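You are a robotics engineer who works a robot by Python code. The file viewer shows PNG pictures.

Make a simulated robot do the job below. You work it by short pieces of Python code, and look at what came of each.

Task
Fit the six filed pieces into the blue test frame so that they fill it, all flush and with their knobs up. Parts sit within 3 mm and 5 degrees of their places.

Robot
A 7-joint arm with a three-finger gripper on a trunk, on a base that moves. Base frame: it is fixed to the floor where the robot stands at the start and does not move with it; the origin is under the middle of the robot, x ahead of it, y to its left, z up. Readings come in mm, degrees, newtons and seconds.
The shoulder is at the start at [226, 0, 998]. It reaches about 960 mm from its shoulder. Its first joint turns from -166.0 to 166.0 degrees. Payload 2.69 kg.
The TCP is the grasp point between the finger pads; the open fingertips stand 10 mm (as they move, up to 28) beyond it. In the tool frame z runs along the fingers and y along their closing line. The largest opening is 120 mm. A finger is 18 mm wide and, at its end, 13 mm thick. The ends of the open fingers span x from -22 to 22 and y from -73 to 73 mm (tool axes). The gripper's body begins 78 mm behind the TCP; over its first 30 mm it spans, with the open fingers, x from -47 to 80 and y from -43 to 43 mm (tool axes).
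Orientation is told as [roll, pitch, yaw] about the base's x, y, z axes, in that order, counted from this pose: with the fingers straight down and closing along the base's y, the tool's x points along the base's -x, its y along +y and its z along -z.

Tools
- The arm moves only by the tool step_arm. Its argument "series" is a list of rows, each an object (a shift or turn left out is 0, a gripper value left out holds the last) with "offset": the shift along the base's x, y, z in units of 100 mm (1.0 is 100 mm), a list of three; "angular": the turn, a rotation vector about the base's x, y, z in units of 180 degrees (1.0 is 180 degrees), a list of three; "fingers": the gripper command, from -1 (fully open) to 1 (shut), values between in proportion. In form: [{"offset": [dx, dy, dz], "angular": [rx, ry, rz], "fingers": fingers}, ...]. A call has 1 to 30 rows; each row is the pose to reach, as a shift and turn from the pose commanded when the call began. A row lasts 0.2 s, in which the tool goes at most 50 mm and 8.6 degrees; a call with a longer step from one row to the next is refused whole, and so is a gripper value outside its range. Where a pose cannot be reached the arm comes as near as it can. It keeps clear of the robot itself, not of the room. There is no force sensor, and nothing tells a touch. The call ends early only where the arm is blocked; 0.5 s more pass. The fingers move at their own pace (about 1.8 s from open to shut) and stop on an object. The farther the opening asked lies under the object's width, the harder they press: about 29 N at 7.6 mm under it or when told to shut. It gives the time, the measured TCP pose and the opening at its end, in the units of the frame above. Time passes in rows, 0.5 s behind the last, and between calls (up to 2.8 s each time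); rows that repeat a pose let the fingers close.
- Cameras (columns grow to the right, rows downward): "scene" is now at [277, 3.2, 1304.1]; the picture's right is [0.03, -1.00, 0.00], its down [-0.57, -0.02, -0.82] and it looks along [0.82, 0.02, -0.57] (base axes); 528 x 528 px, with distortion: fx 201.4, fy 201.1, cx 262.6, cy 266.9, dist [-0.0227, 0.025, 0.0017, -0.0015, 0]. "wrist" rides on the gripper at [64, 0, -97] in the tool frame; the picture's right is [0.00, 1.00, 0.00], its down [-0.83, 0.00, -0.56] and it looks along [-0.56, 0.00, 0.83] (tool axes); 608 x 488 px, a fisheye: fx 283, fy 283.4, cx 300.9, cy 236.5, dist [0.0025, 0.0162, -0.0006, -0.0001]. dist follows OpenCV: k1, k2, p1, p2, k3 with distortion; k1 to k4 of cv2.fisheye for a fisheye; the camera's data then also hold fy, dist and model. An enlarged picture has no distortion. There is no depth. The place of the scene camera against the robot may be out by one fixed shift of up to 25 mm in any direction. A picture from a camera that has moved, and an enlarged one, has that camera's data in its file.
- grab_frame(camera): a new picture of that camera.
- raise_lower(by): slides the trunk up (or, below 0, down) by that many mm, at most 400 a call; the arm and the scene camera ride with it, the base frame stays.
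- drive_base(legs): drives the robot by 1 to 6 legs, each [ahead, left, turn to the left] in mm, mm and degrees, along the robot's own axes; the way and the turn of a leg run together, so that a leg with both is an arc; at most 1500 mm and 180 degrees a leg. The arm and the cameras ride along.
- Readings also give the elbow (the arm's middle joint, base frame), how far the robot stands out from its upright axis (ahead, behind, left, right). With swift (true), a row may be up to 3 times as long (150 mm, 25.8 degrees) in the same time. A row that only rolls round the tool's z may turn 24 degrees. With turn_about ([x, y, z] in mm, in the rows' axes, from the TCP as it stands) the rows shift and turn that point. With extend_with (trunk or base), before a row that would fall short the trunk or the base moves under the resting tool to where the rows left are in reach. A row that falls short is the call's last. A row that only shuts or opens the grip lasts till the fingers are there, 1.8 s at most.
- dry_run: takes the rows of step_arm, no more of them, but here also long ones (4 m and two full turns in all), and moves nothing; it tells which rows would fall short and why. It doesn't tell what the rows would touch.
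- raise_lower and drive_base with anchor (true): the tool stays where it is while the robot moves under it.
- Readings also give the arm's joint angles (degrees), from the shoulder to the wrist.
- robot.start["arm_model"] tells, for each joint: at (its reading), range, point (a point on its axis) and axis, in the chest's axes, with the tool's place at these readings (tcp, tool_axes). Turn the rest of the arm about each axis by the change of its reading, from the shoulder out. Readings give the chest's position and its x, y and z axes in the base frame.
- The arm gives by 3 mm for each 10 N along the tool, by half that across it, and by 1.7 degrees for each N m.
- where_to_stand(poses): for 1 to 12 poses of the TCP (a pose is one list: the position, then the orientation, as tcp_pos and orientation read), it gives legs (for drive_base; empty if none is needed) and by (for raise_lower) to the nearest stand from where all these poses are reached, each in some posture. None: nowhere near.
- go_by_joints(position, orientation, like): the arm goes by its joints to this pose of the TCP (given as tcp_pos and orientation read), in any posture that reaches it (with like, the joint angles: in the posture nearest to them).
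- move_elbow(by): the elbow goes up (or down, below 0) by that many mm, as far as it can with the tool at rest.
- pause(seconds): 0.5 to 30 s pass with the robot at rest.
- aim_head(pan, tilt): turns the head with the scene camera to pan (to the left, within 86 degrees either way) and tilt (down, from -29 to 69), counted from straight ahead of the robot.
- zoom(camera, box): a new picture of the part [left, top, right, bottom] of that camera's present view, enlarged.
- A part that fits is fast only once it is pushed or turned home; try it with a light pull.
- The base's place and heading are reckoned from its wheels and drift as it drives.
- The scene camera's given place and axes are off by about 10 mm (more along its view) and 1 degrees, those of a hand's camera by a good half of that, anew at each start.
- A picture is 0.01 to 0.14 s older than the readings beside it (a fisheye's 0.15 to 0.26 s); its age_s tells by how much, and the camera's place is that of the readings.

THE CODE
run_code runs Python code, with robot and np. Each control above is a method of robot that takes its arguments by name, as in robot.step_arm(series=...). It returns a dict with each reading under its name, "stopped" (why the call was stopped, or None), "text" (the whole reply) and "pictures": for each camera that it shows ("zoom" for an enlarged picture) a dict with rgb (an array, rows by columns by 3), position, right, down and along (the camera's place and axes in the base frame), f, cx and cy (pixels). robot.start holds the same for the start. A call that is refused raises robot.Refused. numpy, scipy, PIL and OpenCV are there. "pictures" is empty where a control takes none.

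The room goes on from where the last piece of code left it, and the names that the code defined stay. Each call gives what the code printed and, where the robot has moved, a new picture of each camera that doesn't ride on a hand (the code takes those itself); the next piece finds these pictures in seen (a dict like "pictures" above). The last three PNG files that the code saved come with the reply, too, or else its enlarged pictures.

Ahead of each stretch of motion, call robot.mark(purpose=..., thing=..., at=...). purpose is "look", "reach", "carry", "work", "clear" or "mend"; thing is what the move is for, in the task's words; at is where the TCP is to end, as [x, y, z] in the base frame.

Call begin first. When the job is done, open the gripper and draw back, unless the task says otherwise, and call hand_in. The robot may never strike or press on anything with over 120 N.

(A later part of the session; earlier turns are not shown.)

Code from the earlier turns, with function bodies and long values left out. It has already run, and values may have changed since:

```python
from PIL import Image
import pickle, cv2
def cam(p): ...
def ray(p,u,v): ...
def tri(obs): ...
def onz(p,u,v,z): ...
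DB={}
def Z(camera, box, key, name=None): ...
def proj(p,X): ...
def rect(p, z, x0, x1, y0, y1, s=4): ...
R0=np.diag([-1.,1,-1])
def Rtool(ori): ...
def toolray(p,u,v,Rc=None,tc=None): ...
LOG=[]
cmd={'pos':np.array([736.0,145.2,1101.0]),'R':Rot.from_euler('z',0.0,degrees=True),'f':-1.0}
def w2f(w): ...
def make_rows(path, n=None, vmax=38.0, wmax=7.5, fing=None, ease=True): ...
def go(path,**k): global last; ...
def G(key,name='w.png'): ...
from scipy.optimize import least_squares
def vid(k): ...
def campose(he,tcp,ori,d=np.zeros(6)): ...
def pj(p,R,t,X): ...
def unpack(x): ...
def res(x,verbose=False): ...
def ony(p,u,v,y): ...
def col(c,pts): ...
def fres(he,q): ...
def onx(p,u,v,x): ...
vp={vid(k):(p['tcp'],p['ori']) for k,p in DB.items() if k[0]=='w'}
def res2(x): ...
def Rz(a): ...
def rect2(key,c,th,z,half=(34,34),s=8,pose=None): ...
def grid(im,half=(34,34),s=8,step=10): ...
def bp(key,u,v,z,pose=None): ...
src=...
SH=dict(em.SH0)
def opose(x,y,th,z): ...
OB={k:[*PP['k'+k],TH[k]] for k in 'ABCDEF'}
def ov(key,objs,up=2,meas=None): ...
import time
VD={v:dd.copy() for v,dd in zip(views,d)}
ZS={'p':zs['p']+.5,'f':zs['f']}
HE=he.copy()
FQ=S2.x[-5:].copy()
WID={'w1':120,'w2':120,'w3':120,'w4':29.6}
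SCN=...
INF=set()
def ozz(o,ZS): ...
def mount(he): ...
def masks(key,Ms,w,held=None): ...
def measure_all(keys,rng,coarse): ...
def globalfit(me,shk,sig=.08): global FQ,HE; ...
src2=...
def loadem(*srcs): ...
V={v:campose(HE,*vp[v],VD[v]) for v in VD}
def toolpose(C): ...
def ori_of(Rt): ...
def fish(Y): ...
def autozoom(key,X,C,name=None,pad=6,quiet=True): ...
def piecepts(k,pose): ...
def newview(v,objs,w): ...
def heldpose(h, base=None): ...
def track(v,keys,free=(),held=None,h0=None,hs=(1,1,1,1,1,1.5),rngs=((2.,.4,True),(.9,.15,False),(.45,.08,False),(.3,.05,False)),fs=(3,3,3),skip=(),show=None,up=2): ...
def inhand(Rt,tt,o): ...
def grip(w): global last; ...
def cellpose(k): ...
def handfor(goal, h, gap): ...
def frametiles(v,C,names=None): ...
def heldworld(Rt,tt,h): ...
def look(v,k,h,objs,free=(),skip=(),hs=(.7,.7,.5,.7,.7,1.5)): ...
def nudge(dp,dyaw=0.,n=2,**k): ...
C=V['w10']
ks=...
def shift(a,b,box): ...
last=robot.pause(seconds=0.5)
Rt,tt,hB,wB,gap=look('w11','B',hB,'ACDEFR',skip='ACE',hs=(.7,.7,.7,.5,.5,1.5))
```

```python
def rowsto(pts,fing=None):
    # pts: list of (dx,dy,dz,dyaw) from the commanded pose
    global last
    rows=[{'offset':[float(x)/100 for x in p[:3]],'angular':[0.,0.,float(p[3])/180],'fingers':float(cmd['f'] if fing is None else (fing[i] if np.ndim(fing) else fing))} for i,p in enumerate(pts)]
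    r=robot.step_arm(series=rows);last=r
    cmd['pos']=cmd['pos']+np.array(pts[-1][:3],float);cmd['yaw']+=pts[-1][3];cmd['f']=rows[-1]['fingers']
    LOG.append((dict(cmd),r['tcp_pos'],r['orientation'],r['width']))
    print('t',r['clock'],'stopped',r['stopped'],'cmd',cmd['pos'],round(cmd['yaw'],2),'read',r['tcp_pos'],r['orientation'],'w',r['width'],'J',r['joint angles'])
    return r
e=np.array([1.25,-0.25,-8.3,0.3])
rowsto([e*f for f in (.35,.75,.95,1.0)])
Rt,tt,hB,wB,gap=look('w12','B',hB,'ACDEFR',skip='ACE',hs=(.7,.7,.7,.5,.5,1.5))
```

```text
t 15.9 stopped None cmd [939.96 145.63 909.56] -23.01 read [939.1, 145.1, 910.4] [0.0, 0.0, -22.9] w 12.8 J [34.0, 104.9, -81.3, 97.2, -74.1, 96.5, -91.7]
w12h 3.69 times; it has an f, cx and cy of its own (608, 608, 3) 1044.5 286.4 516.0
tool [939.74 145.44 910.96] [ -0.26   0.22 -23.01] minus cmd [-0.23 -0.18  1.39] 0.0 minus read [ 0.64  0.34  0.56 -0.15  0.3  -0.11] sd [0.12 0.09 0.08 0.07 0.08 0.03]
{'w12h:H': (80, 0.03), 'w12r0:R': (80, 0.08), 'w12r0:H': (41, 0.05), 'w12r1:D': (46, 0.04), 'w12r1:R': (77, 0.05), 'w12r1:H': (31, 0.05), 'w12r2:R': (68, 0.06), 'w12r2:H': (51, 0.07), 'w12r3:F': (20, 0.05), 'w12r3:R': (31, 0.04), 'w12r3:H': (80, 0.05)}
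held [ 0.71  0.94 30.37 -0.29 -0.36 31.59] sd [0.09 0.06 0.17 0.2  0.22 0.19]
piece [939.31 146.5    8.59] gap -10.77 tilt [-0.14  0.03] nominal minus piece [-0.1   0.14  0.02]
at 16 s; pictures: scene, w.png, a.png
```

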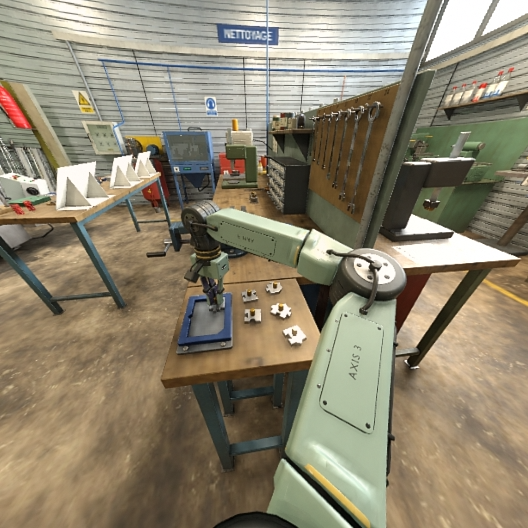

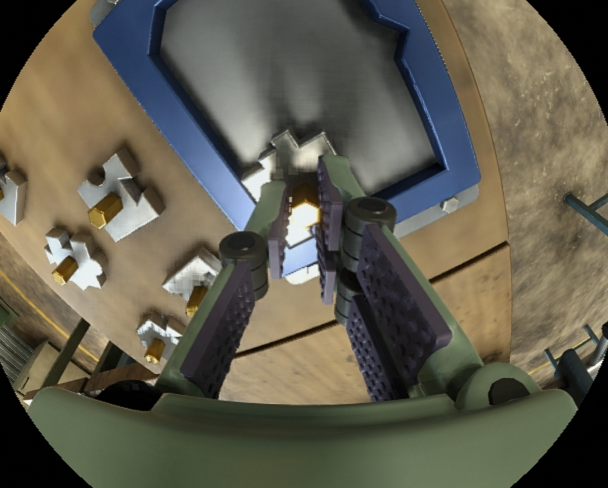

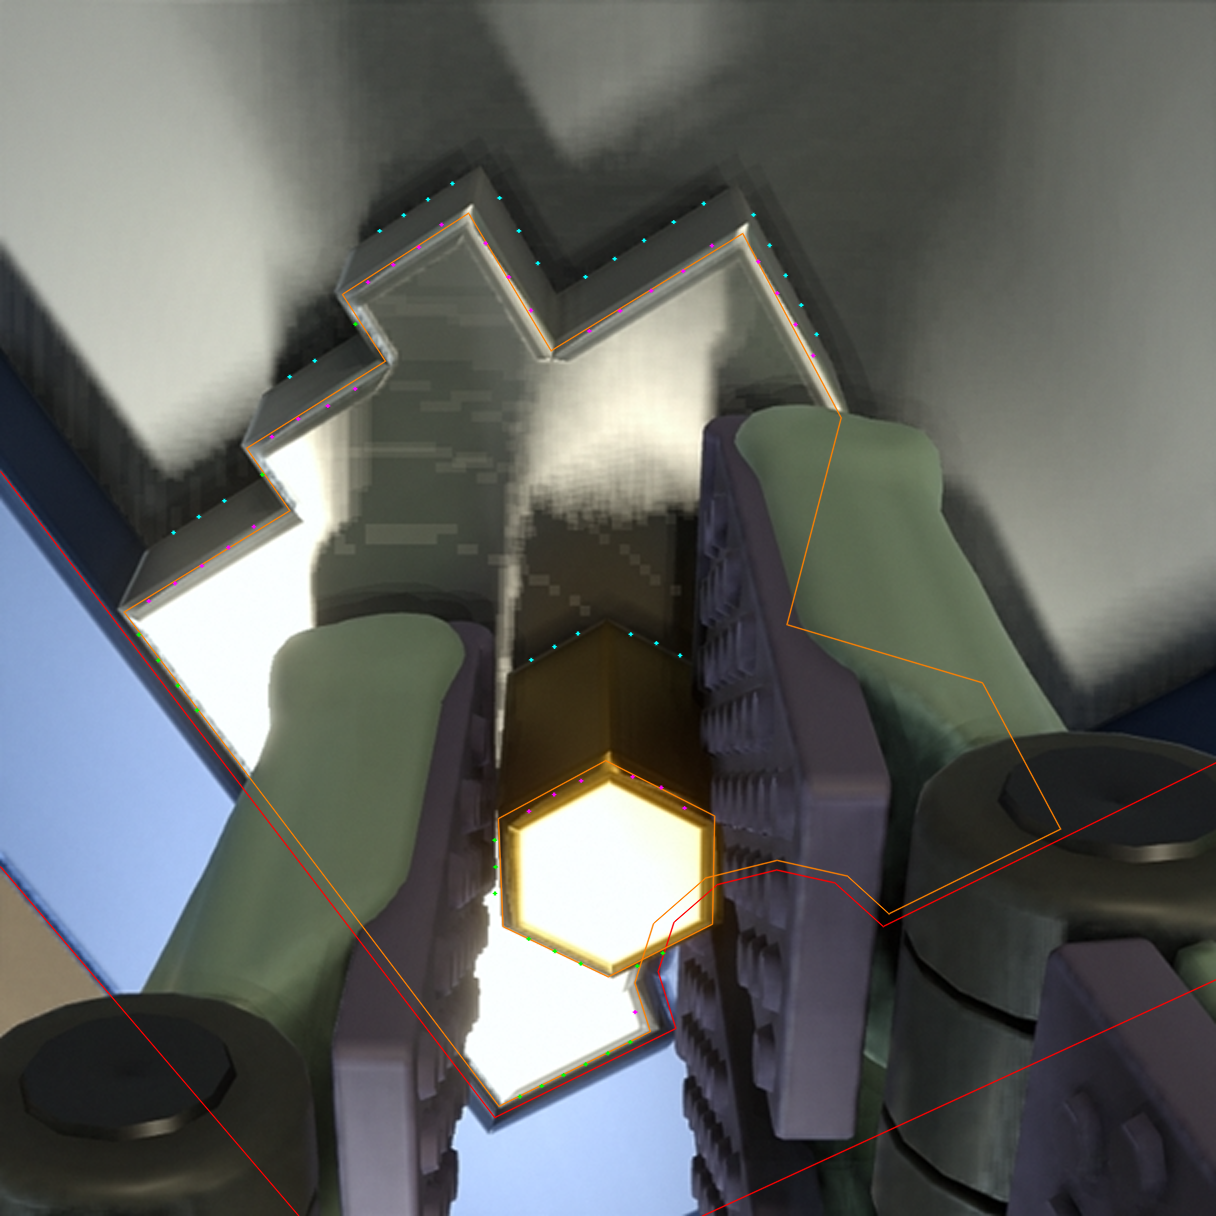

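```python
rowsto([(0,0.05,-1.0,0),(0,0.1,-1.5,0),(0,0.1,-1.5,0)],fing=[w2f(4),w2f(4),w2f(28)])
def placed(v,k,objs,free=None,skip=(),init=None):
    INF.add(k);OB[k]=list(init if init is not None else cellpose(k))
    C=newview(v,objs,last['width']);G(v,None)
    Z('wrist',[230,110,380,260],v+'h');ks=[v+'h']+frametiles(v,C)
    Rt,tt,_=track(v,ks,free=free or [k],skip=skip,show=[(v+'h','a.png')],fs=(1,1,2))
    for o in sorted(INF): print(o,'off nominal (u,v,deg)',np.r_[(Rz(OB['R'][2]-90).T@np.r_[np.array(OB[o][:2])-cellpose(o)[:2],0])[:2],OB[o][2]-OB['R'][2]])
    return Rt,tt
Rt,tt=placed('w13','B','ABCDEFR',skip='ACE')
```

```text
t 16.9 stopped None cmd [939.96 145.73 908.06] -23.01 read [939.8, 145.3, 907.6] [0.1, -0.1, -22.9] w 28.4 J [34.1, 104.7, -81.4, 97.4, -74.3, 96.3, -91.7]
w13h 3.69 times; it has an f, cx and cy of its own (608, 608, 3) 1044.5 286.4 516.0
B [939.76 146.21   8.79] moved [ 0.55 -0.43  0.18] sd [0.09 0.07 0.14]
tool [939.86 145.44 908.69] [ -0.    -0.04 -23.02] minus cmd [-0.11 -0.29  0.62] -0.01 minus read [ 0.06  0.14  1.09 -0.07  0.09 -0.12] sd [0.1  0.08 0.07 0.07 0.07 0.04]
{'w13h:B': (45, 0.06), 'w13h:R': (9, 0.06), 'w13r0:B': (18, 0.08), 'w13r0:R': (83, 0.06), 'w13r1:B': (12, 0.08), 'w13r1:D': (50, 0.04), 'w13r1:R': (78, 0.05), 'w13r2:B': (30, 0.06), 'w13r2:R': (67, 0.09), 'w13r3:B': (46, 0.03), 'w13r3:R': (42, 0.04)}
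B off nominal (u,v,deg) [0.5  0.48 0.18]
at 17 s; pictures: scene, a.png
```

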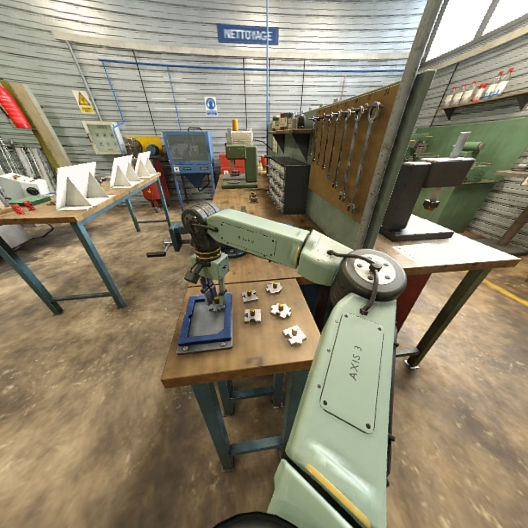

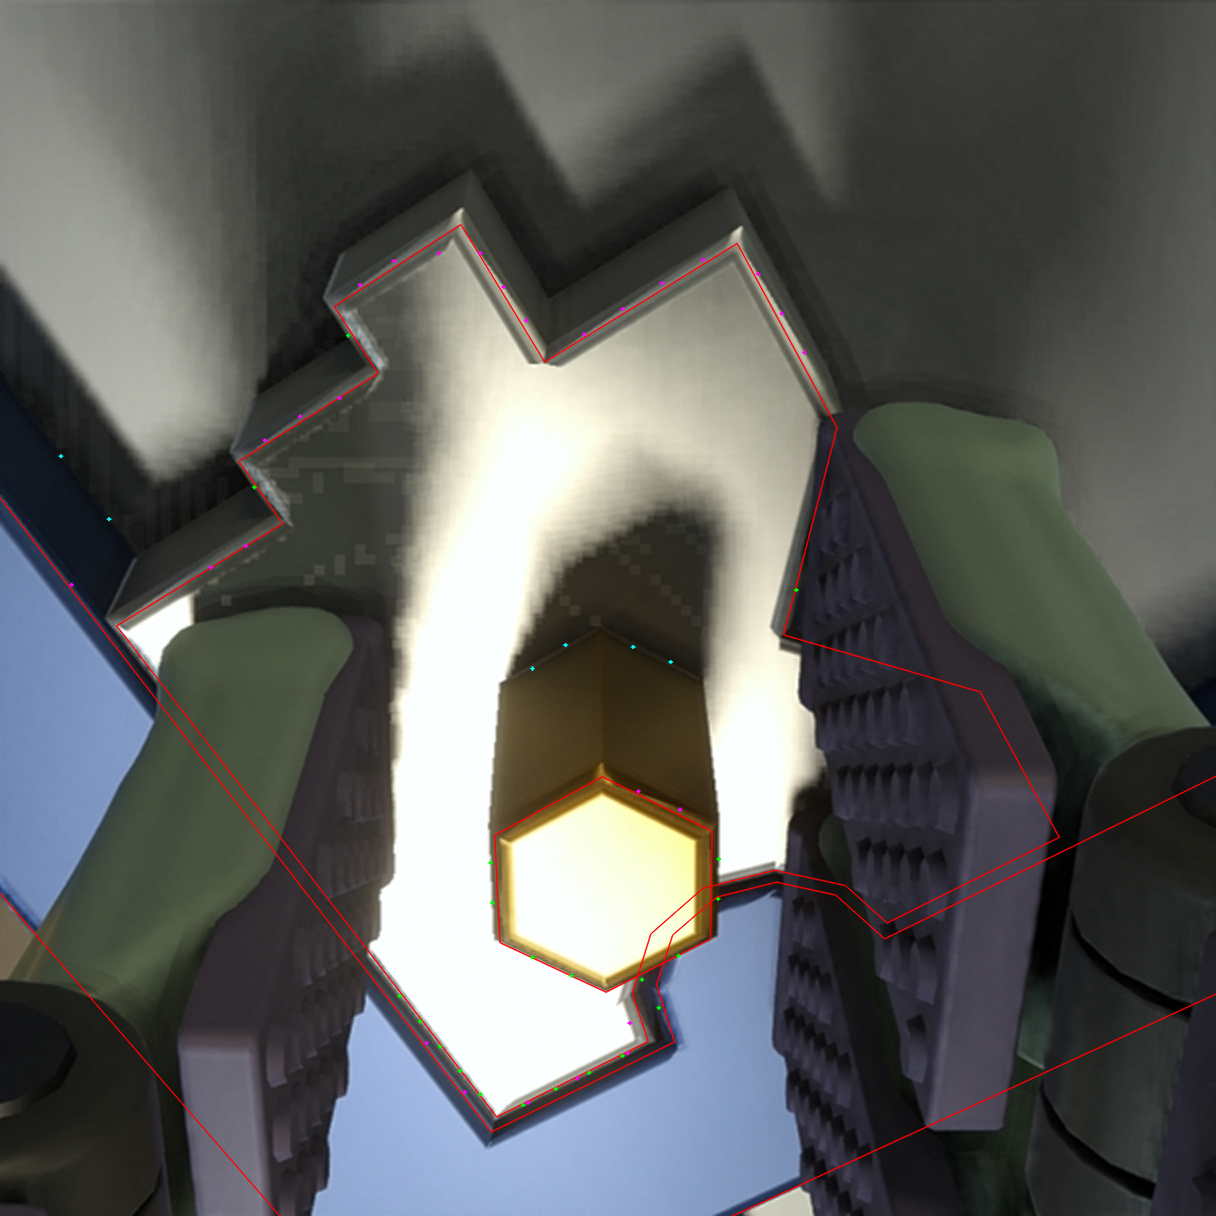

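```python
src3=src2.replace("A=[np.c_[offs(P,-b),one*(z-b),one*b],np.c_[P,one*zb,one*0],np.c_[offs(P,-.29*b),one*(z-.29*b),one*0]]",
 "bb=S['bb'] if (k!='R' and j==0) else 0.;A=[np.c_[offs(P,-b),one*(z-b),one*b],np.c_[offs(P,-bb),one*(zb+bb),one*bb],np.c_[offs(P,-.35),one*(z-.35),one*0]]")
src3=src3.replace("t=L[1,1,:3]-L[1,0,:3];ln","t=L[2,1,:3]-L[2,0,:3];ln").replace("base=L[1,0,:3]+t","base=L[2,0,:3]+t").replace("m=1.1 if not","m=.9 if not")
src3=src3.replace("""                else: ow=nrm
""","""                elif ty==1 and L[1,0,3]>0:
                    w_=np.cross(t,cpos-X);w_/=np.linalg.norm(w_)
                    if w_@nrm<0: w_=-w_
                    X=X+w_*L[1,0,3];ow=w_
                else: ow=nrm
""").replace("if ds_>-min(.6,abs(wid)*fz*.8): hid=True","if ds_>-min(.6,abs(wid)*fz*.8)+.3 and fz>.2: hid=True")+"\nSH0.update(bb=1.2)\n"
em=loadem(src,src3);SH.update(bb=1.2,T=12.)
# rename: table pose of B -> 'B1', pose in the frame -> 'B'
OB['B1']=[800.53,39.58,-22.15]
for v in ['w4','w5']: SCN[v]=[('B1' if o=='B' else o) for o in SCN[v]]
ZS['i']=879.7
def ozz(o,ZS): return ZS['f'] if o=='R' else (ZS['i'] if o in INF else ZS['p'])
HELD={'w11':('B',hB.copy()),'w12':('B',hB.copy()),'w7':('B',hB.copy())}
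def hiddenbottom(key,Ms,m,v,o):
    bm=m.copy()
    for o2 in SCN[v]:
        if o2 in INF and o2!=o: em.bodymask(bm,DB[key],o2[0],Ms[o2],SH)
    if o in INF:   # the frame's top hides the floor behind it
        p=DB[key];M=Ms['R'];P=em.offs(em.outline('R',SH),-.5);inner=np.zeros_like(bm)
        Y=np.c_[P,np.zeros(len(P))]@M[0].T+M[1]
        if (Y[:,2]>5).all(): cv2.fillPoly(inner,[em.pjc(p,Y).astype(np.int32)],1);bm|=1-inner
    return bm
def measure_all(keys,rng,coarse):
    me={}
    for key in keys:
        v=vid(key);C=campose(HE,*vp[v],VD[v]);Ms={o:em.rel(C,opose(*OB[o],ozz(o,ZS))) for o in SCN[v]}
        hd=None if v not in HELD else (HELD[v][0],em.rel(mount(HE),heldpose(HELD[v][1])))
        m,km,_=masks(key,Ms,WID[v],hd)
        for o in SCN[v]:
            if o!='R' and DB[key]['f']<500: continue
            a=em.measure(DB[key],o[0],Ms[o],SH,m,km,rng,coarse=coarse,bmask=hiddenbottom(key,Ms,m,v,o) if (o=='R' or o in INF) else None)
            if len(a)>=8: me[(key,o)]=a
    return me
from scipy.sparse import lil_matrix
def globalfit(me,shk,sig=.08,nf=6):
    global HE,FQ
    vs=sorted({vid(k) for k,o in me});os_=sorted({o for k,o in me})
    x0=np.r_[HE,FQ,ZS['p'],ZS['f'],ZS['i'],np.concatenate([VD[v] for v in vs]),np.concatenate([OB[o] for o in os_]),[SH[k] for k in shk]]
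    def un(x):
        i=14;D={v:x[i+6*j:i+6*j+6] for j,v in enumerate(vs)};i+=6*len(vs);O={o:x[i+3*j:i+3*j+3] for j,o in enumerate(os_)};i+=3*len(os_)
        S=dict(SH);S.update(zip(shk,x[i:]));return x[:6],x[6:11],{'p':x[11],'f':x[12],'i':x[13]},D,O,S
    cache={}
    def f(x,parts=False):
        he,q,Zs,D,O,S=un(x);r=[he[:3]/5,he[3:]/.6,fres(he,q)/2,[q[4]/1.,(q[2]-3.6)/.2,(q[0]-13)/.05,(Zs['i']-Zs['f'])/1.,(S['T']-12)/.05,(S['kh']-20)/.1],[(S[k]-em.SH0[k])/1. for k in shk]]
        r+=[np.r_[D[v][:3]/[.8,1.,1.],D[v][3:]/.15] for v in vs]
        sk=tuple(S.values())
        if cache.get('k')!=sk: cache['k']=sk;cache['L']={k:em.lines(k,S)[0] for k in {o[0] for o in os_}}
        L=cache['L'];C={v:campose(he,*vp[v],D[v]) for v in vs};Po={o:opose(*O[o],ozz(o,Zs)) for o in os_};pr={}
        for (key,o),m in me.items():
            e=em.eres(DB[key],L[o[0]],em.rel(C[vid(key)],Po[o]),m);pr[(key,o)]=e
            e=e/np.hypot(sig,.5/m[:,5]);r.append(np.sign(e)*np.sqrt(2*np.log1p(e*e/2))*m[:,4]*.5)
        return pr if parts else np.concatenate(r)
    s=least_squares(f,x0,max_nfev=nf,x_scale='jac')
    HE,FQ,Zs,D,O,S=un(s.x);ZS.update(Zs);VD.update(D);OB.update({k:list(v) for k,v in O.items()});SH.update(S)
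    for v in VD: V[v]=campose(HE,*vp[v],VD[v])
    pr=f(s.x,True);e=np.concatenate(list(pr.values()));print('n',len(e),'med abs',np.median(np.abs(e)),'cost',s.cost)
    return pr
def offnom():
    for o in sorted(INF): print(o,'off nominal (u,v,deg)',np.r_[(Rz(OB['R'][2]-90).T@np.r_[np.array(OB[o][:2])-cellpose(o)[:2],0])[:2],OB[o][2]-OB['R'][2]])
C=V['w13'];ex=[k for k in [autozoom('w13'+o,piecepts(o,opose(*OB[o],ZS['p'])),C) for o in 'CDF'] if k]
KEYS=['w1f','w2f','w2B','w2A','w2D','w2EF','w2C','w3B','w3A','w3C','w3D','w3E','w3f','w4B','w4B2','w4f','w4F','w5B','w5f','w5A','w5C','w13h','w13r0','w13r1','w13r2','w13r3']+ex
shk=[k for k in SH if k not in('kb',)]
t0=time.time()
for rng,sg in[(.45,.08),(.3,.05)]:
    me=measure_all(KEYS,rng,False);pr=globalfit(me,shk,sg)
print(time.time()-t0);print(HE,FQ,ZS);print({k:round(float(v),2) for k,v in SH.items()});print({k:np.round(v,2).tolist() for k,v in OB.items()});offnom()
for ty in range(3):
    for fr in (0,1):
        e=np.concatenate([v[me[k][:,1]==ty] for k,v in pr.items() if (k[1]=='R')==fr]);print(ty,fr,len(e),np.median(e),np.median(np.abs(e)))
def ov(key,up=2,meas=None):
    p=DB[key];im=cv2.resize(p['rgb'],None,fx=up,fy=up,interpolation=cv2.INTER_CUBIC)
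    for o in SCN[vid(key)]:
        M=em.rel(V[vid(key)],opose(*OB[o],ozz(o,ZS)));em.draw(im,p,o[0],M,SH,up=up,m=None if meas is None else meas.get((key,o)))
    return im
Image.fromarray(ov('w13h',meas=me)).save('a.png')
```

```text
n 3920 med abs 0.08405097138766204 cost 157.43048902349125
n 3948 med abs 0.07817737674176134 cost 174.23178761796595
63.38621950149536
[-5.04 -1.29  3.51  0.3  -0.21 -0.22] [12.97  2.1   3.59  4.17  1.63] {'p': np.float64(871.1029702054536), 'f': np.float64(878.2433904950643), 'i': np.float64(879.1471769643094)}
{'c': 45.89, 'g': 0.59, 'gf': 0.73, 'b': 1.34, 'bf': 0.59, 'wv': 9.68, 'dv': 8.75, 'wn': 4.97, 'wt': 8.9, 'dd': 8.96, 'wr': 6.03, 'dr': 8.71, 'rr': 8.98, 'rd': 8.83, 'ws': 10.1, 'ds': 9.0, 'ds2': 4.53, 'tn': 3.5, 'th': 9.11, 't1': 4.5, 't2': 9.45, 'ch': 15.85, 'fu': 64.82, 'fv': 85.8, 'kr': 7.45, 'kh': 19.89, 'kb': 1.2, 'T': 11.99, 'TF': 11.53, 'bb': 0.8}
{'A': [835.42, -75.54, -63.52], 'B': [939.73, 146.21, 8.84], 'C': [920.47, -44.89, -120.74], 'D': [900.14, 36.88, -177.19], 'E': [1023.82, -31.29, 17.74], 'F': [983.24, 52.36, -73.83], 'B0': [819.6, 16.12, -17.24], 'R': [890.78, 162.33, 8.6], 'B1': [800.64, 39.13, -22.21]}
B off nominal (u,v,deg) [0.32 0.09 0.24]
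0 0 849 -0.0003224319303638534 0.06217325545422869
0 1 598 -0.008063793610471826 0.035286136386641354
1 0 715 0.0022288873998551617 0.06720642518191189
1 1 462 0.011449833628454531 0.05023897963617685
2 0 810 0.025795395270172605 0.180882454328124
2 1 514 0.0771009019681621 0.20027578994607964
at 17 s; pictures: a.png
```

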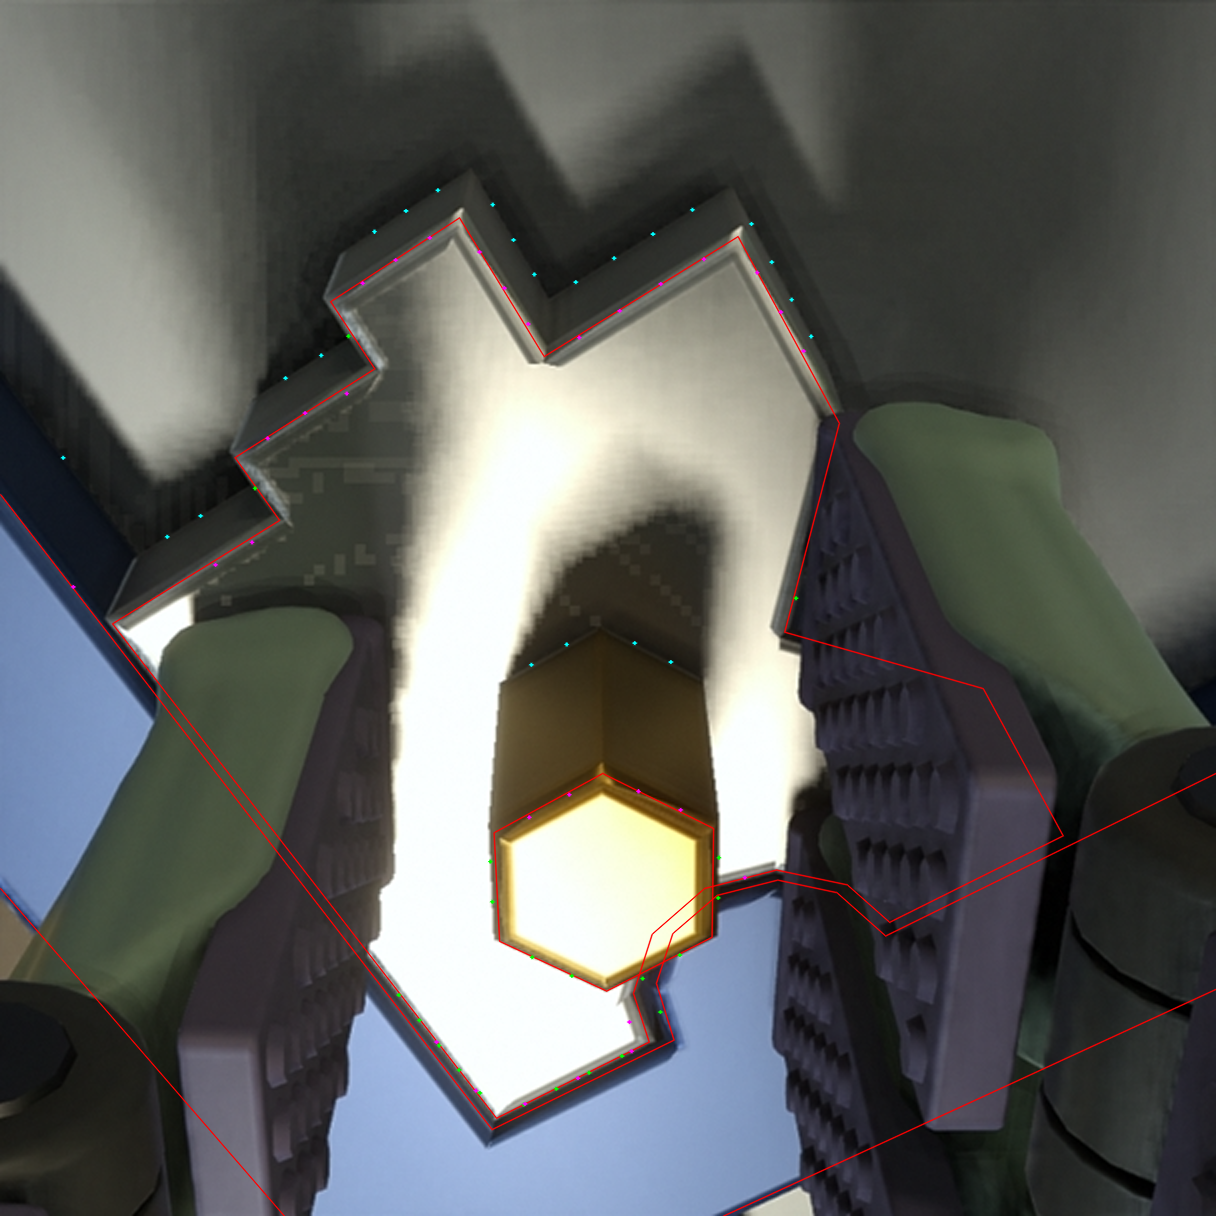

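```python
src3=src3.replace("bl=(pr[:,2]-pr[:,0]);","bl=(pr[:,2]-pr[:,0])/(pr.sum(1)+60)*300;")
em=loadem(src,src3);SH.update(bf=1.2,TF=12.);ZS['f']=879.0
t0=time.time()
for rng,sg in[(.5,.08),(.3,.05)]:
    me=measure_all(KEYS,rng,False);pr=globalfit(me,shk,sg)
print(time.time()-t0);print(HE,FQ,ZS);print({k:round(float(v),2) for k,v in SH.items()});print({k:np.round(v,2).tolist() for k,v in OB.items()});offnom()
for ty in range(3):
    for fr in (0,1):
        e=np.concatenate([v[me[k][:,1]==ty] for k,v in pr.items() if (k[1]=='R')==fr]);print(ty,fr,len(e),np.median(e),np.median(np.abs(e)))
Image.fromarray(ov('w13r2',meas=me)).save('a.png');Image.fromarray(ov('w13r1',meas=me)).save('b.png')
```

```text
n 3995 med abs 0.08362254086688425 cost 167.88561933294665
n 3992 med abs 0.07719382893912119 cost 178.9373302675592
63.14854907989502
[-5.08 -1.31  3.49  0.32 -0.2  -0.22] [12.97  2.1   3.59  4.17  1.6 ] {'p': np.float64(871.0118911427454), 'f': np.float64(878.5167143416853), 'i': np.float64(879.0521184012277)}
{'c': 45.93, 'g': 0.59, 'gf': 0.56, 'b': 1.37, 'bf': 1.17, 'wv': 9.69, 'dv': 8.74, 'wn': 4.98, 'wt': 8.9, 'dd': 8.97, 'wr': 6.04, 'dr': 8.61, 'rr': 8.99, 'rd': 8.84, 'ws': 10.11, 'ds': 9.01, 'ds2': 4.54, 'tn': 3.5, 'th': 9.08, 't1': 4.5, 't2': 9.44, 'ch': 15.81, 'fu': 64.92, 'fv': 85.84, 'kr': 7.46, 'kh': 19.89, 'kb': 1.2, 'T': 11.99, 'TF': 11.49, 'bb': 0.79}
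{'A': [835.44, -75.68, -63.5], 'B': [939.81, 146.29, 8.86], 'C': [920.55, -44.99, -120.71], 'D': [900.2, 36.84, -177.17], 'E': [1023.9, -31.34, 17.75], 'F': [983.36, 52.35, -73.85], 'B0': [819.61, 16.05, -17.24], 'R': [890.75, 162.38, 8.6], 'B1': [800.64, 39.03, -22.22]}
B off nominal (u,v,deg) [0.28 0.16 0.26]
0 0 852 -0.00021097790570623332 0.05870611603407028
0 1 594 -0.0021047680147432413 0.04207634794771242
1 0 723 0.007657158112337359 0.0656420019545435
1 1 498 -0.007041660004665218 0.043281945176566694
2 0 812 0.03608271766987414 0.1683713497413244
2 1 513 0.09355294294498151 0.20444755916880553
at 17 s; pictures: a.png, b.png
```

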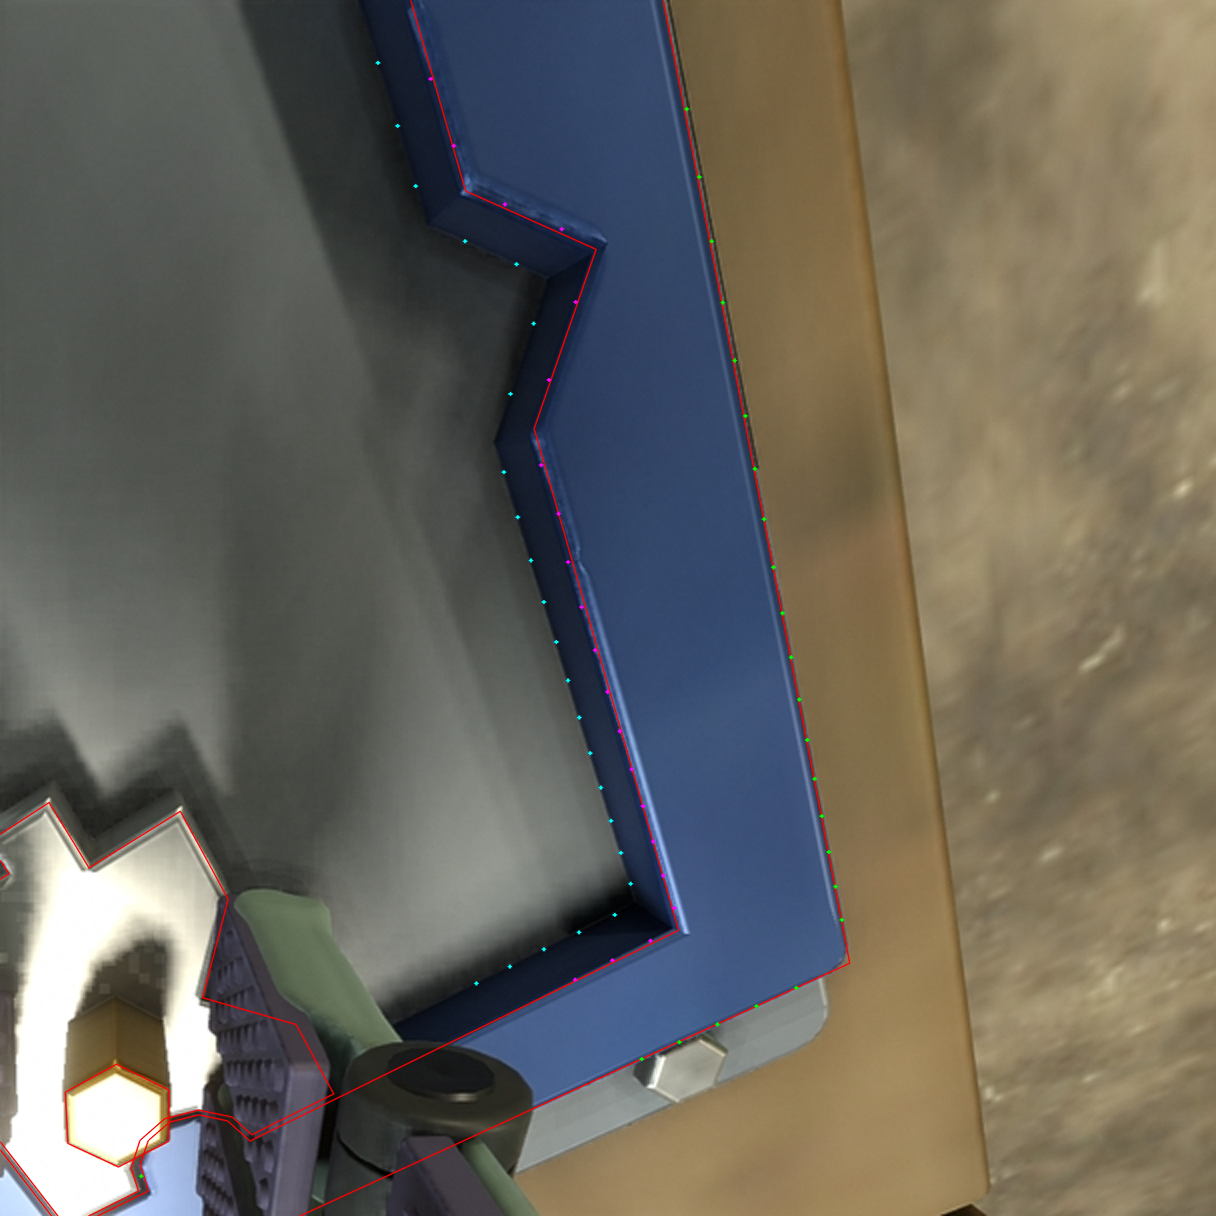

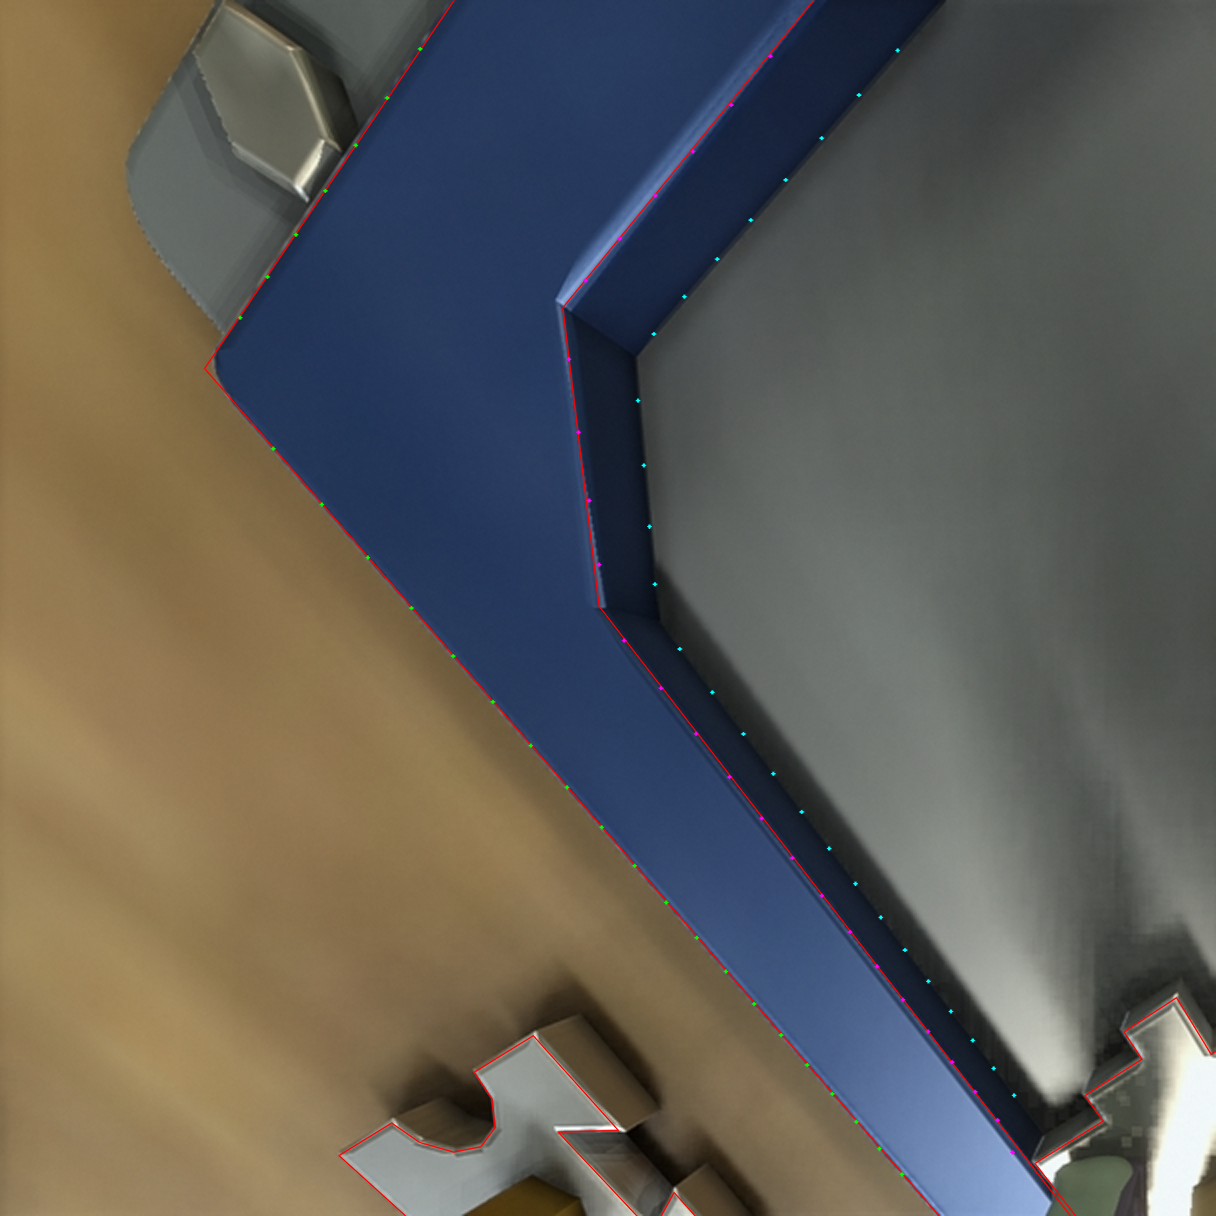

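```python
def transit(pos,yaw,ztop,up=24,down=14,vmax=34,fing=None,dry=False,settle=0):
    p0=cmd['pos'].copy();y0=cmd['yaw'];pos=np.array(pos,float)
    L=np.linalg.norm((pos-p0)[:2]);a=min(.3,32/L)
    mixp=lambda f,z: np.r_[p0[:2]*(1-f)+pos[:2]*f,z]
    path=[(p0+[0,0,up],y0),(mixp(a,ztop),y0+(yaw-y0)*a),(mixp(1-a,max(ztop,pos[2]+down+4)),y0+(yaw-y0)*(1-a*.7)),(pos+[0,0,down],yaw),(pos,yaw)]
    if dry:
        rows,Q=make_rows(path,vmax=vmax,fing=fing);print(Q);print(robot.dry_run(series=rows)['text']);return
    return go(path,vmax=vmax,fing=fing)
def pregrasp(v,k,objs,skip=()):
    C=newview(v,objs,last['width']);G(v)
    Z('wrist',[215,85,395,265],v+'h');ks=[v+'h']
    X=np.array([(u,w_,0) for u in np.linspace(-66,66,5) for w_ in np.linspace(-88,88,5)])@opose(*OB['R'],ZS['f'])[0].T+opose(*OB['R'],ZS['f'])[1]
    Y=(X-C[1])@C[0];ok=np.degrees(np.arctan2(np.hypot(Y[:,0],Y[:,1]),Y[:,2]))<58
    if ok.sum()>=3: ks+=[q for q in [autozoom(v+'f',X[ok],C)] if q]
    for o in objs:
        if o in(k,'R') or o in INF or o in skip: continue
        X=piecepts(o,opose(*OB[o],ZS['p']));Y=(X-C[1])@C[0]
        if np.degrees(np.arctan2(np.hypot(Y[:,0],Y[:,1]),Y[:,2])).max()<58: ks+=[q for q in [autozoom(v+o,X,C)] if q]
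    Rt,tt,_=track(v,ks,free=[k],show=[(v+'h','a.png')],skip=skip,up=1.5)
    h=inhand(Rt,tt,k);print('in tool frame',h);return Rt,tt,h
robot.mark(purpose='clear',thing='filed piece with the round notch and stepped tab',at=[940,146,935])
yA=OB['A'][2]+30
transit([OB['A'][0],OB['A'][1],926],yA,948,up=27,down=10,dry=True)
```

```text
[[939.96 145.73 924.14 -23.01]
 [935.03 135.29 943.8  -23.5 ]
 [921.05 105.67 948.   -24.93]
 [908.26  78.58 948.   -26.33]
 [895.17  50.84 948.   -27.82]
 [881.96  22.85 948.   -29.31]
 [868.81  -4.99 948.   -30.71]
 [855.93 -32.28 948.   -31.96]
 [842.18 -61.4  945.58 -33.05]
 [835.44 -75.68 935.43 -33.5 ]
 [835.44 -75.68 926.   -33.5 ]]
every row is in reach
at 17 s; pictures: scene
```

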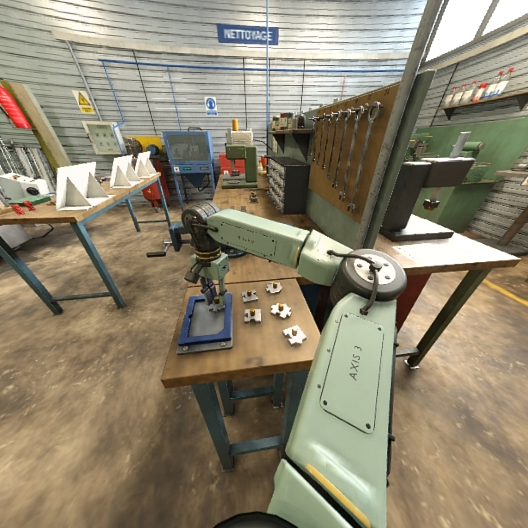

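```python
rowsto([(0,0,10,0),(0,0,27,0)])
robot.mark(purpose='reach',thing='filed piece with the V tab and dovetail slot',at=[835.4,-75.7,902.5])
def reach(pos,yaw,ztop=946,down=10,vmax=36,fing=None):
    p0=cmd['pos'].copy();y0=cmd['yaw'];pos=np.array(pos,float);L=np.linalg.norm((pos-p0)[:2]);a=min(.3,32/L)
    mixp=lambda f,z: np.r_[p0[:2]*(1-f)+pos[:2]*f,z]
    return go([(mixp(a,ztop),y0+(yaw-y0)*a),(mixp(1-a,ztop),y0+(yaw-y0)*(1-a*.7)),(pos+[0,0,down],yaw),(pos,yaw)],vmax=vmax,fing=fing)
reach([OB['A'][0],OB['A'][1],925],yA,fing=w2f(30));print(last['clock'])
Rt,tt,h=pregrasp('w14','A','ABCDEFR',skip='B')
```

```text
t 17.7 stopped None cmd [939.96 145.73 935.06] -23.01 read [938.7, 146.4, 935.5] [0.1, -0.1, -22.9] w 28.4 J [33.7, 106.7, -79.4, 95.5, -72.4, 98.4, -92.3]
rows 10 stopped None cmd [835.44 -75.68 925.  ] -33.5 read [836.3, -74.6, 923.5] [-0.2, -0.2, -33.4] w 30.2 J [74.0, 104.0, -71.8, 119.8, -68.9, 98.3, -96.9] elbow [581.1, -324.4, 1095.0] chest [351.8, 0.0, 998.5]
20.1
w14h 2.94 times; it has an f, cx and cy of its own (608, 608, 3) 832.6 289.0 516.5
A [835.71 -75.33 -63.68] moved [ 0.26  0.35 -0.18] sd [0.14 0.16 0.22]
tool [836.48 -74.27 927.19] [ -0.01  -0.15 -33.38] minus cmd [1.04 1.41 2.19] 0.12 minus read [ 0.18  0.33  3.69  0.19 -0.06  0.02] sd [0.15 0.14 0.23 0.07 0.05 0.03]
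{'w14h:A': (92, 0.05), 'w14D:D': (107, 0.02), 'w14D:F': (30, 0.06), 'w14F:D': (11, 0.01), 'w14F:F': (125, 0.07)}
in tool frame [  0.21  -1.31  56.18  -0.01   0.15 -30.3 ]
at 20 s; pictures: scene, w.png, a.png
```

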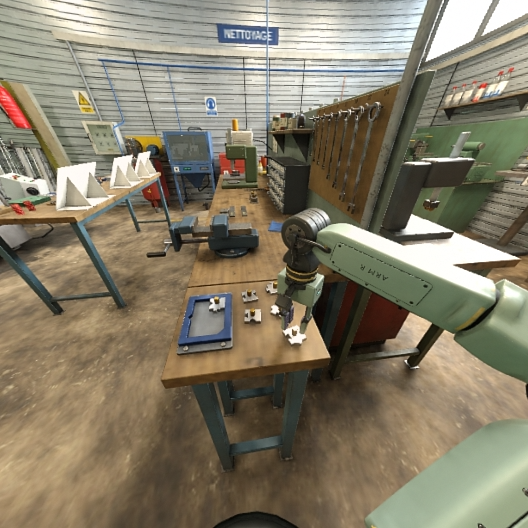

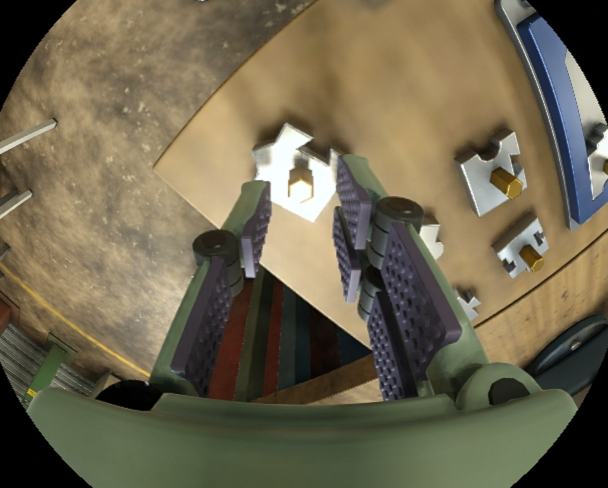

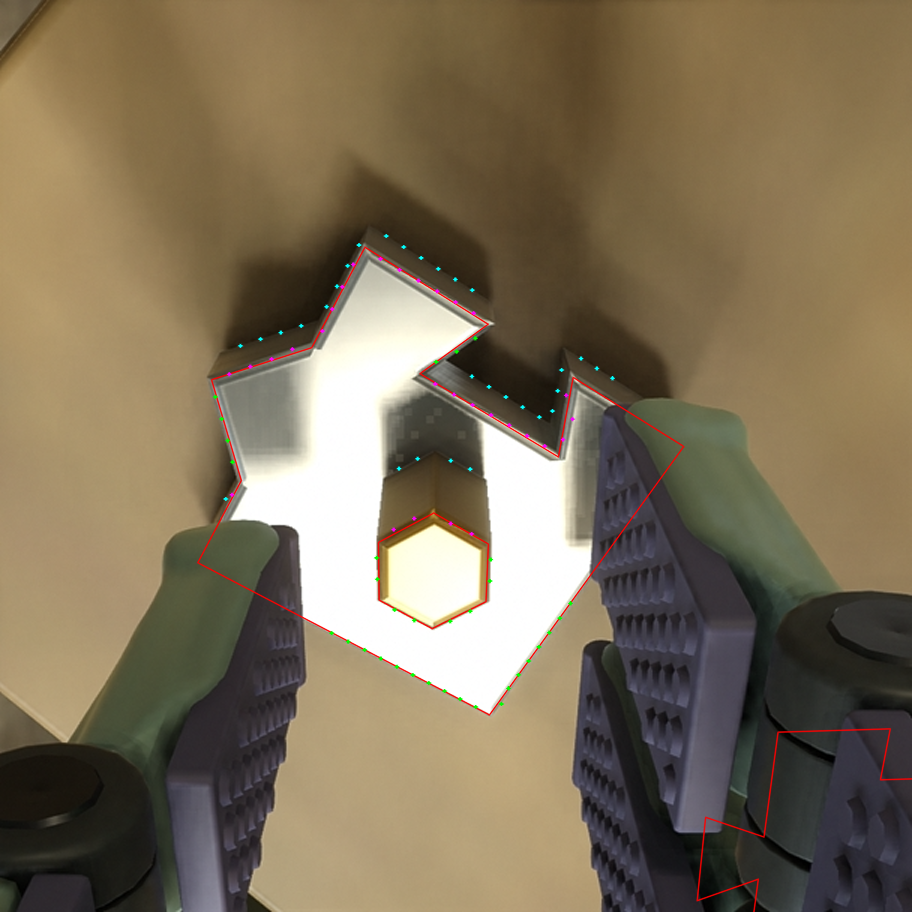

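```python
def descend_to_grasp(k,h5,off=(.3,.3,.6)):
    yaw=cmd['yaw']+((OB[k][2]-h5-cmd['yaw']+180)%360-180)
    pos=np.r_[OB[k][:2],ZS['p']]-Rz(yaw)@R0@np.array([.5,.8,31.5])-np.array(off)
    e=np.r_[pos-cmd['pos'],yaw-cmd['yaw']]
    rowsto([e*np.array([a,a,b,a]) for a,b in ((.7,.35),(1,.75),(1,.96),(1,1))])
descend_to_grasp('A',-30.6)
Rt,tt,h=pregrasp('w15','A','ABCDEFR',skip='B')
```

```text
t 21.1 stopped None cmd [835.39 -76.57 901.91] -33.08 read [836.5, -76.0, 902.4] [-0.1, -0.2, -32.9] w 30.2 J [74.3, 102.2, -74.2, 121.3, -71.4, 96.9, -97.2]
w15h 2.94 times; it has an f, cx and cy of its own (608, 608, 3) 832.6 289.0 516.5
A [835.76 -75.29 -63.73] moved [ 0.05  0.04 -0.04] sd [0.15 0.17 0.23]
tool [835.88 -76.33 904.22] [ -0.16  -0.12 -32.84] minus cmd [0.49 0.24 2.31] 0.24 minus read [-0.62 -0.33  1.82 -0.    0.1   0.06] sd [0.15 0.15 0.2  0.07 0.05 0.04]
{'w15h:A': (74, 0.03), 'w15D:D': (108, 0.03), 'w15D:F': (30, 0.13), 'w15F:D': (15, 0.02), 'w15F:F': (124, 0.08)}
in tool frame [  0.74   0.9   33.2   -0.16   0.12 -30.88]
at 21 s; pictures: scene, w.png, a.png
```

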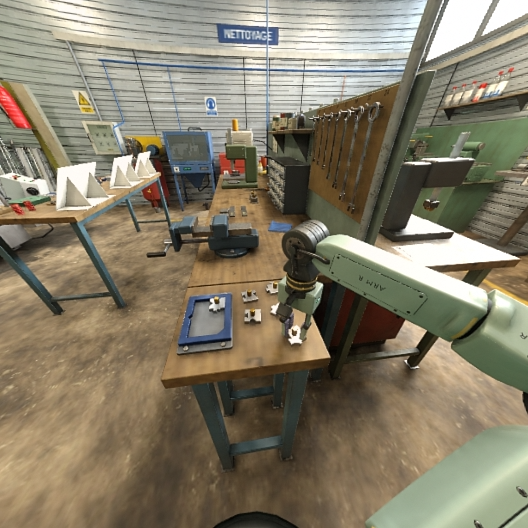

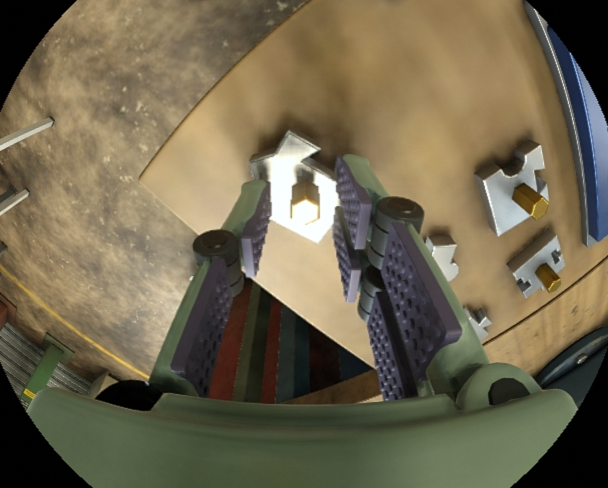

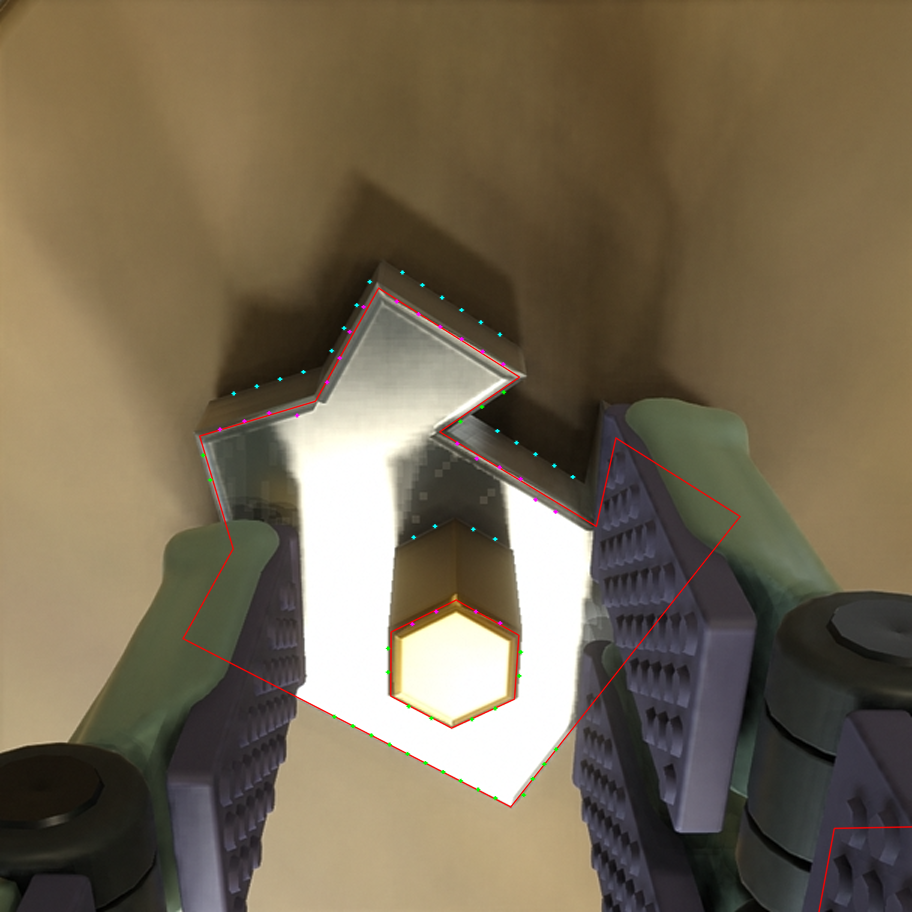

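```python
def closed(v,k,h,objs,skip=()):
    grip(4);print(last['clock'])
    C=newview(v,[o for o in objs if o!=k],last['width']);Z('wrist',[230,110,380,260],v+'h');ks=[v+'h']
    for o in objs:
        if o in(k,'R') or o in INF or o in skip: continue
        X=piecepts(o,opose(*OB[o],ZS['p']));Y=(X-C[1])@C[0]
        if np.degrees(np.arctan2(np.hypot(Y[:,0],Y[:,1]),Y[:,2])).max()<58: ks+=[q for q in [autozoom(v+o,X,C)] if q]
    h0=h.copy();h0[:2]=[.6,.9];h0[2]-=1
    return track(v,ks,held=k,h0=h0,hs=(1,1,1.5,1,1,1.5),show=[(v+'h','a.png')],skip=skip,up=1.5)
Rt,tt,hA=closed('w16','A',h,'ABCDEFR',skip='B')
print('piece top z',(tt+Rt@hA[:3])[2],'on table',ZS['p'])
```

```text
stopped None read [836.5, -76.0, 902.4] [-0.1, -0.2, -32.9] w 13.2
22.1
w16h 3.69 times; it has an f, cx and cy of its own (608, 608, 3) 1044.5 286.4 516.0
tool [835.69 -76.14 902.45] [ -0.23  -0.13 -32.87] minus cmd [0.3  0.43 0.54] 0.22 minus read [-0.81 -0.14  0.05 -0.07  0.13  0.03] sd [0.16 0.17 0.3  0.09 0.06 0.04]
{'w16h:H': (87, 0.04), 'w16D:D': (108, 0.05), 'w16D:F': (25, 0.1), 'w16F:D': (17, 0.01), 'w16F:F': (124, 0.06)}
held [  0.46   0.86  31.14  -0.31   0.57 -30.81] sd [0.17 0.1  0.36 0.35 0.31 0.34]
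piece top z 871.3044456361181 on table 871.0118911427454
at 22 s; pictures: scene, a.png
```

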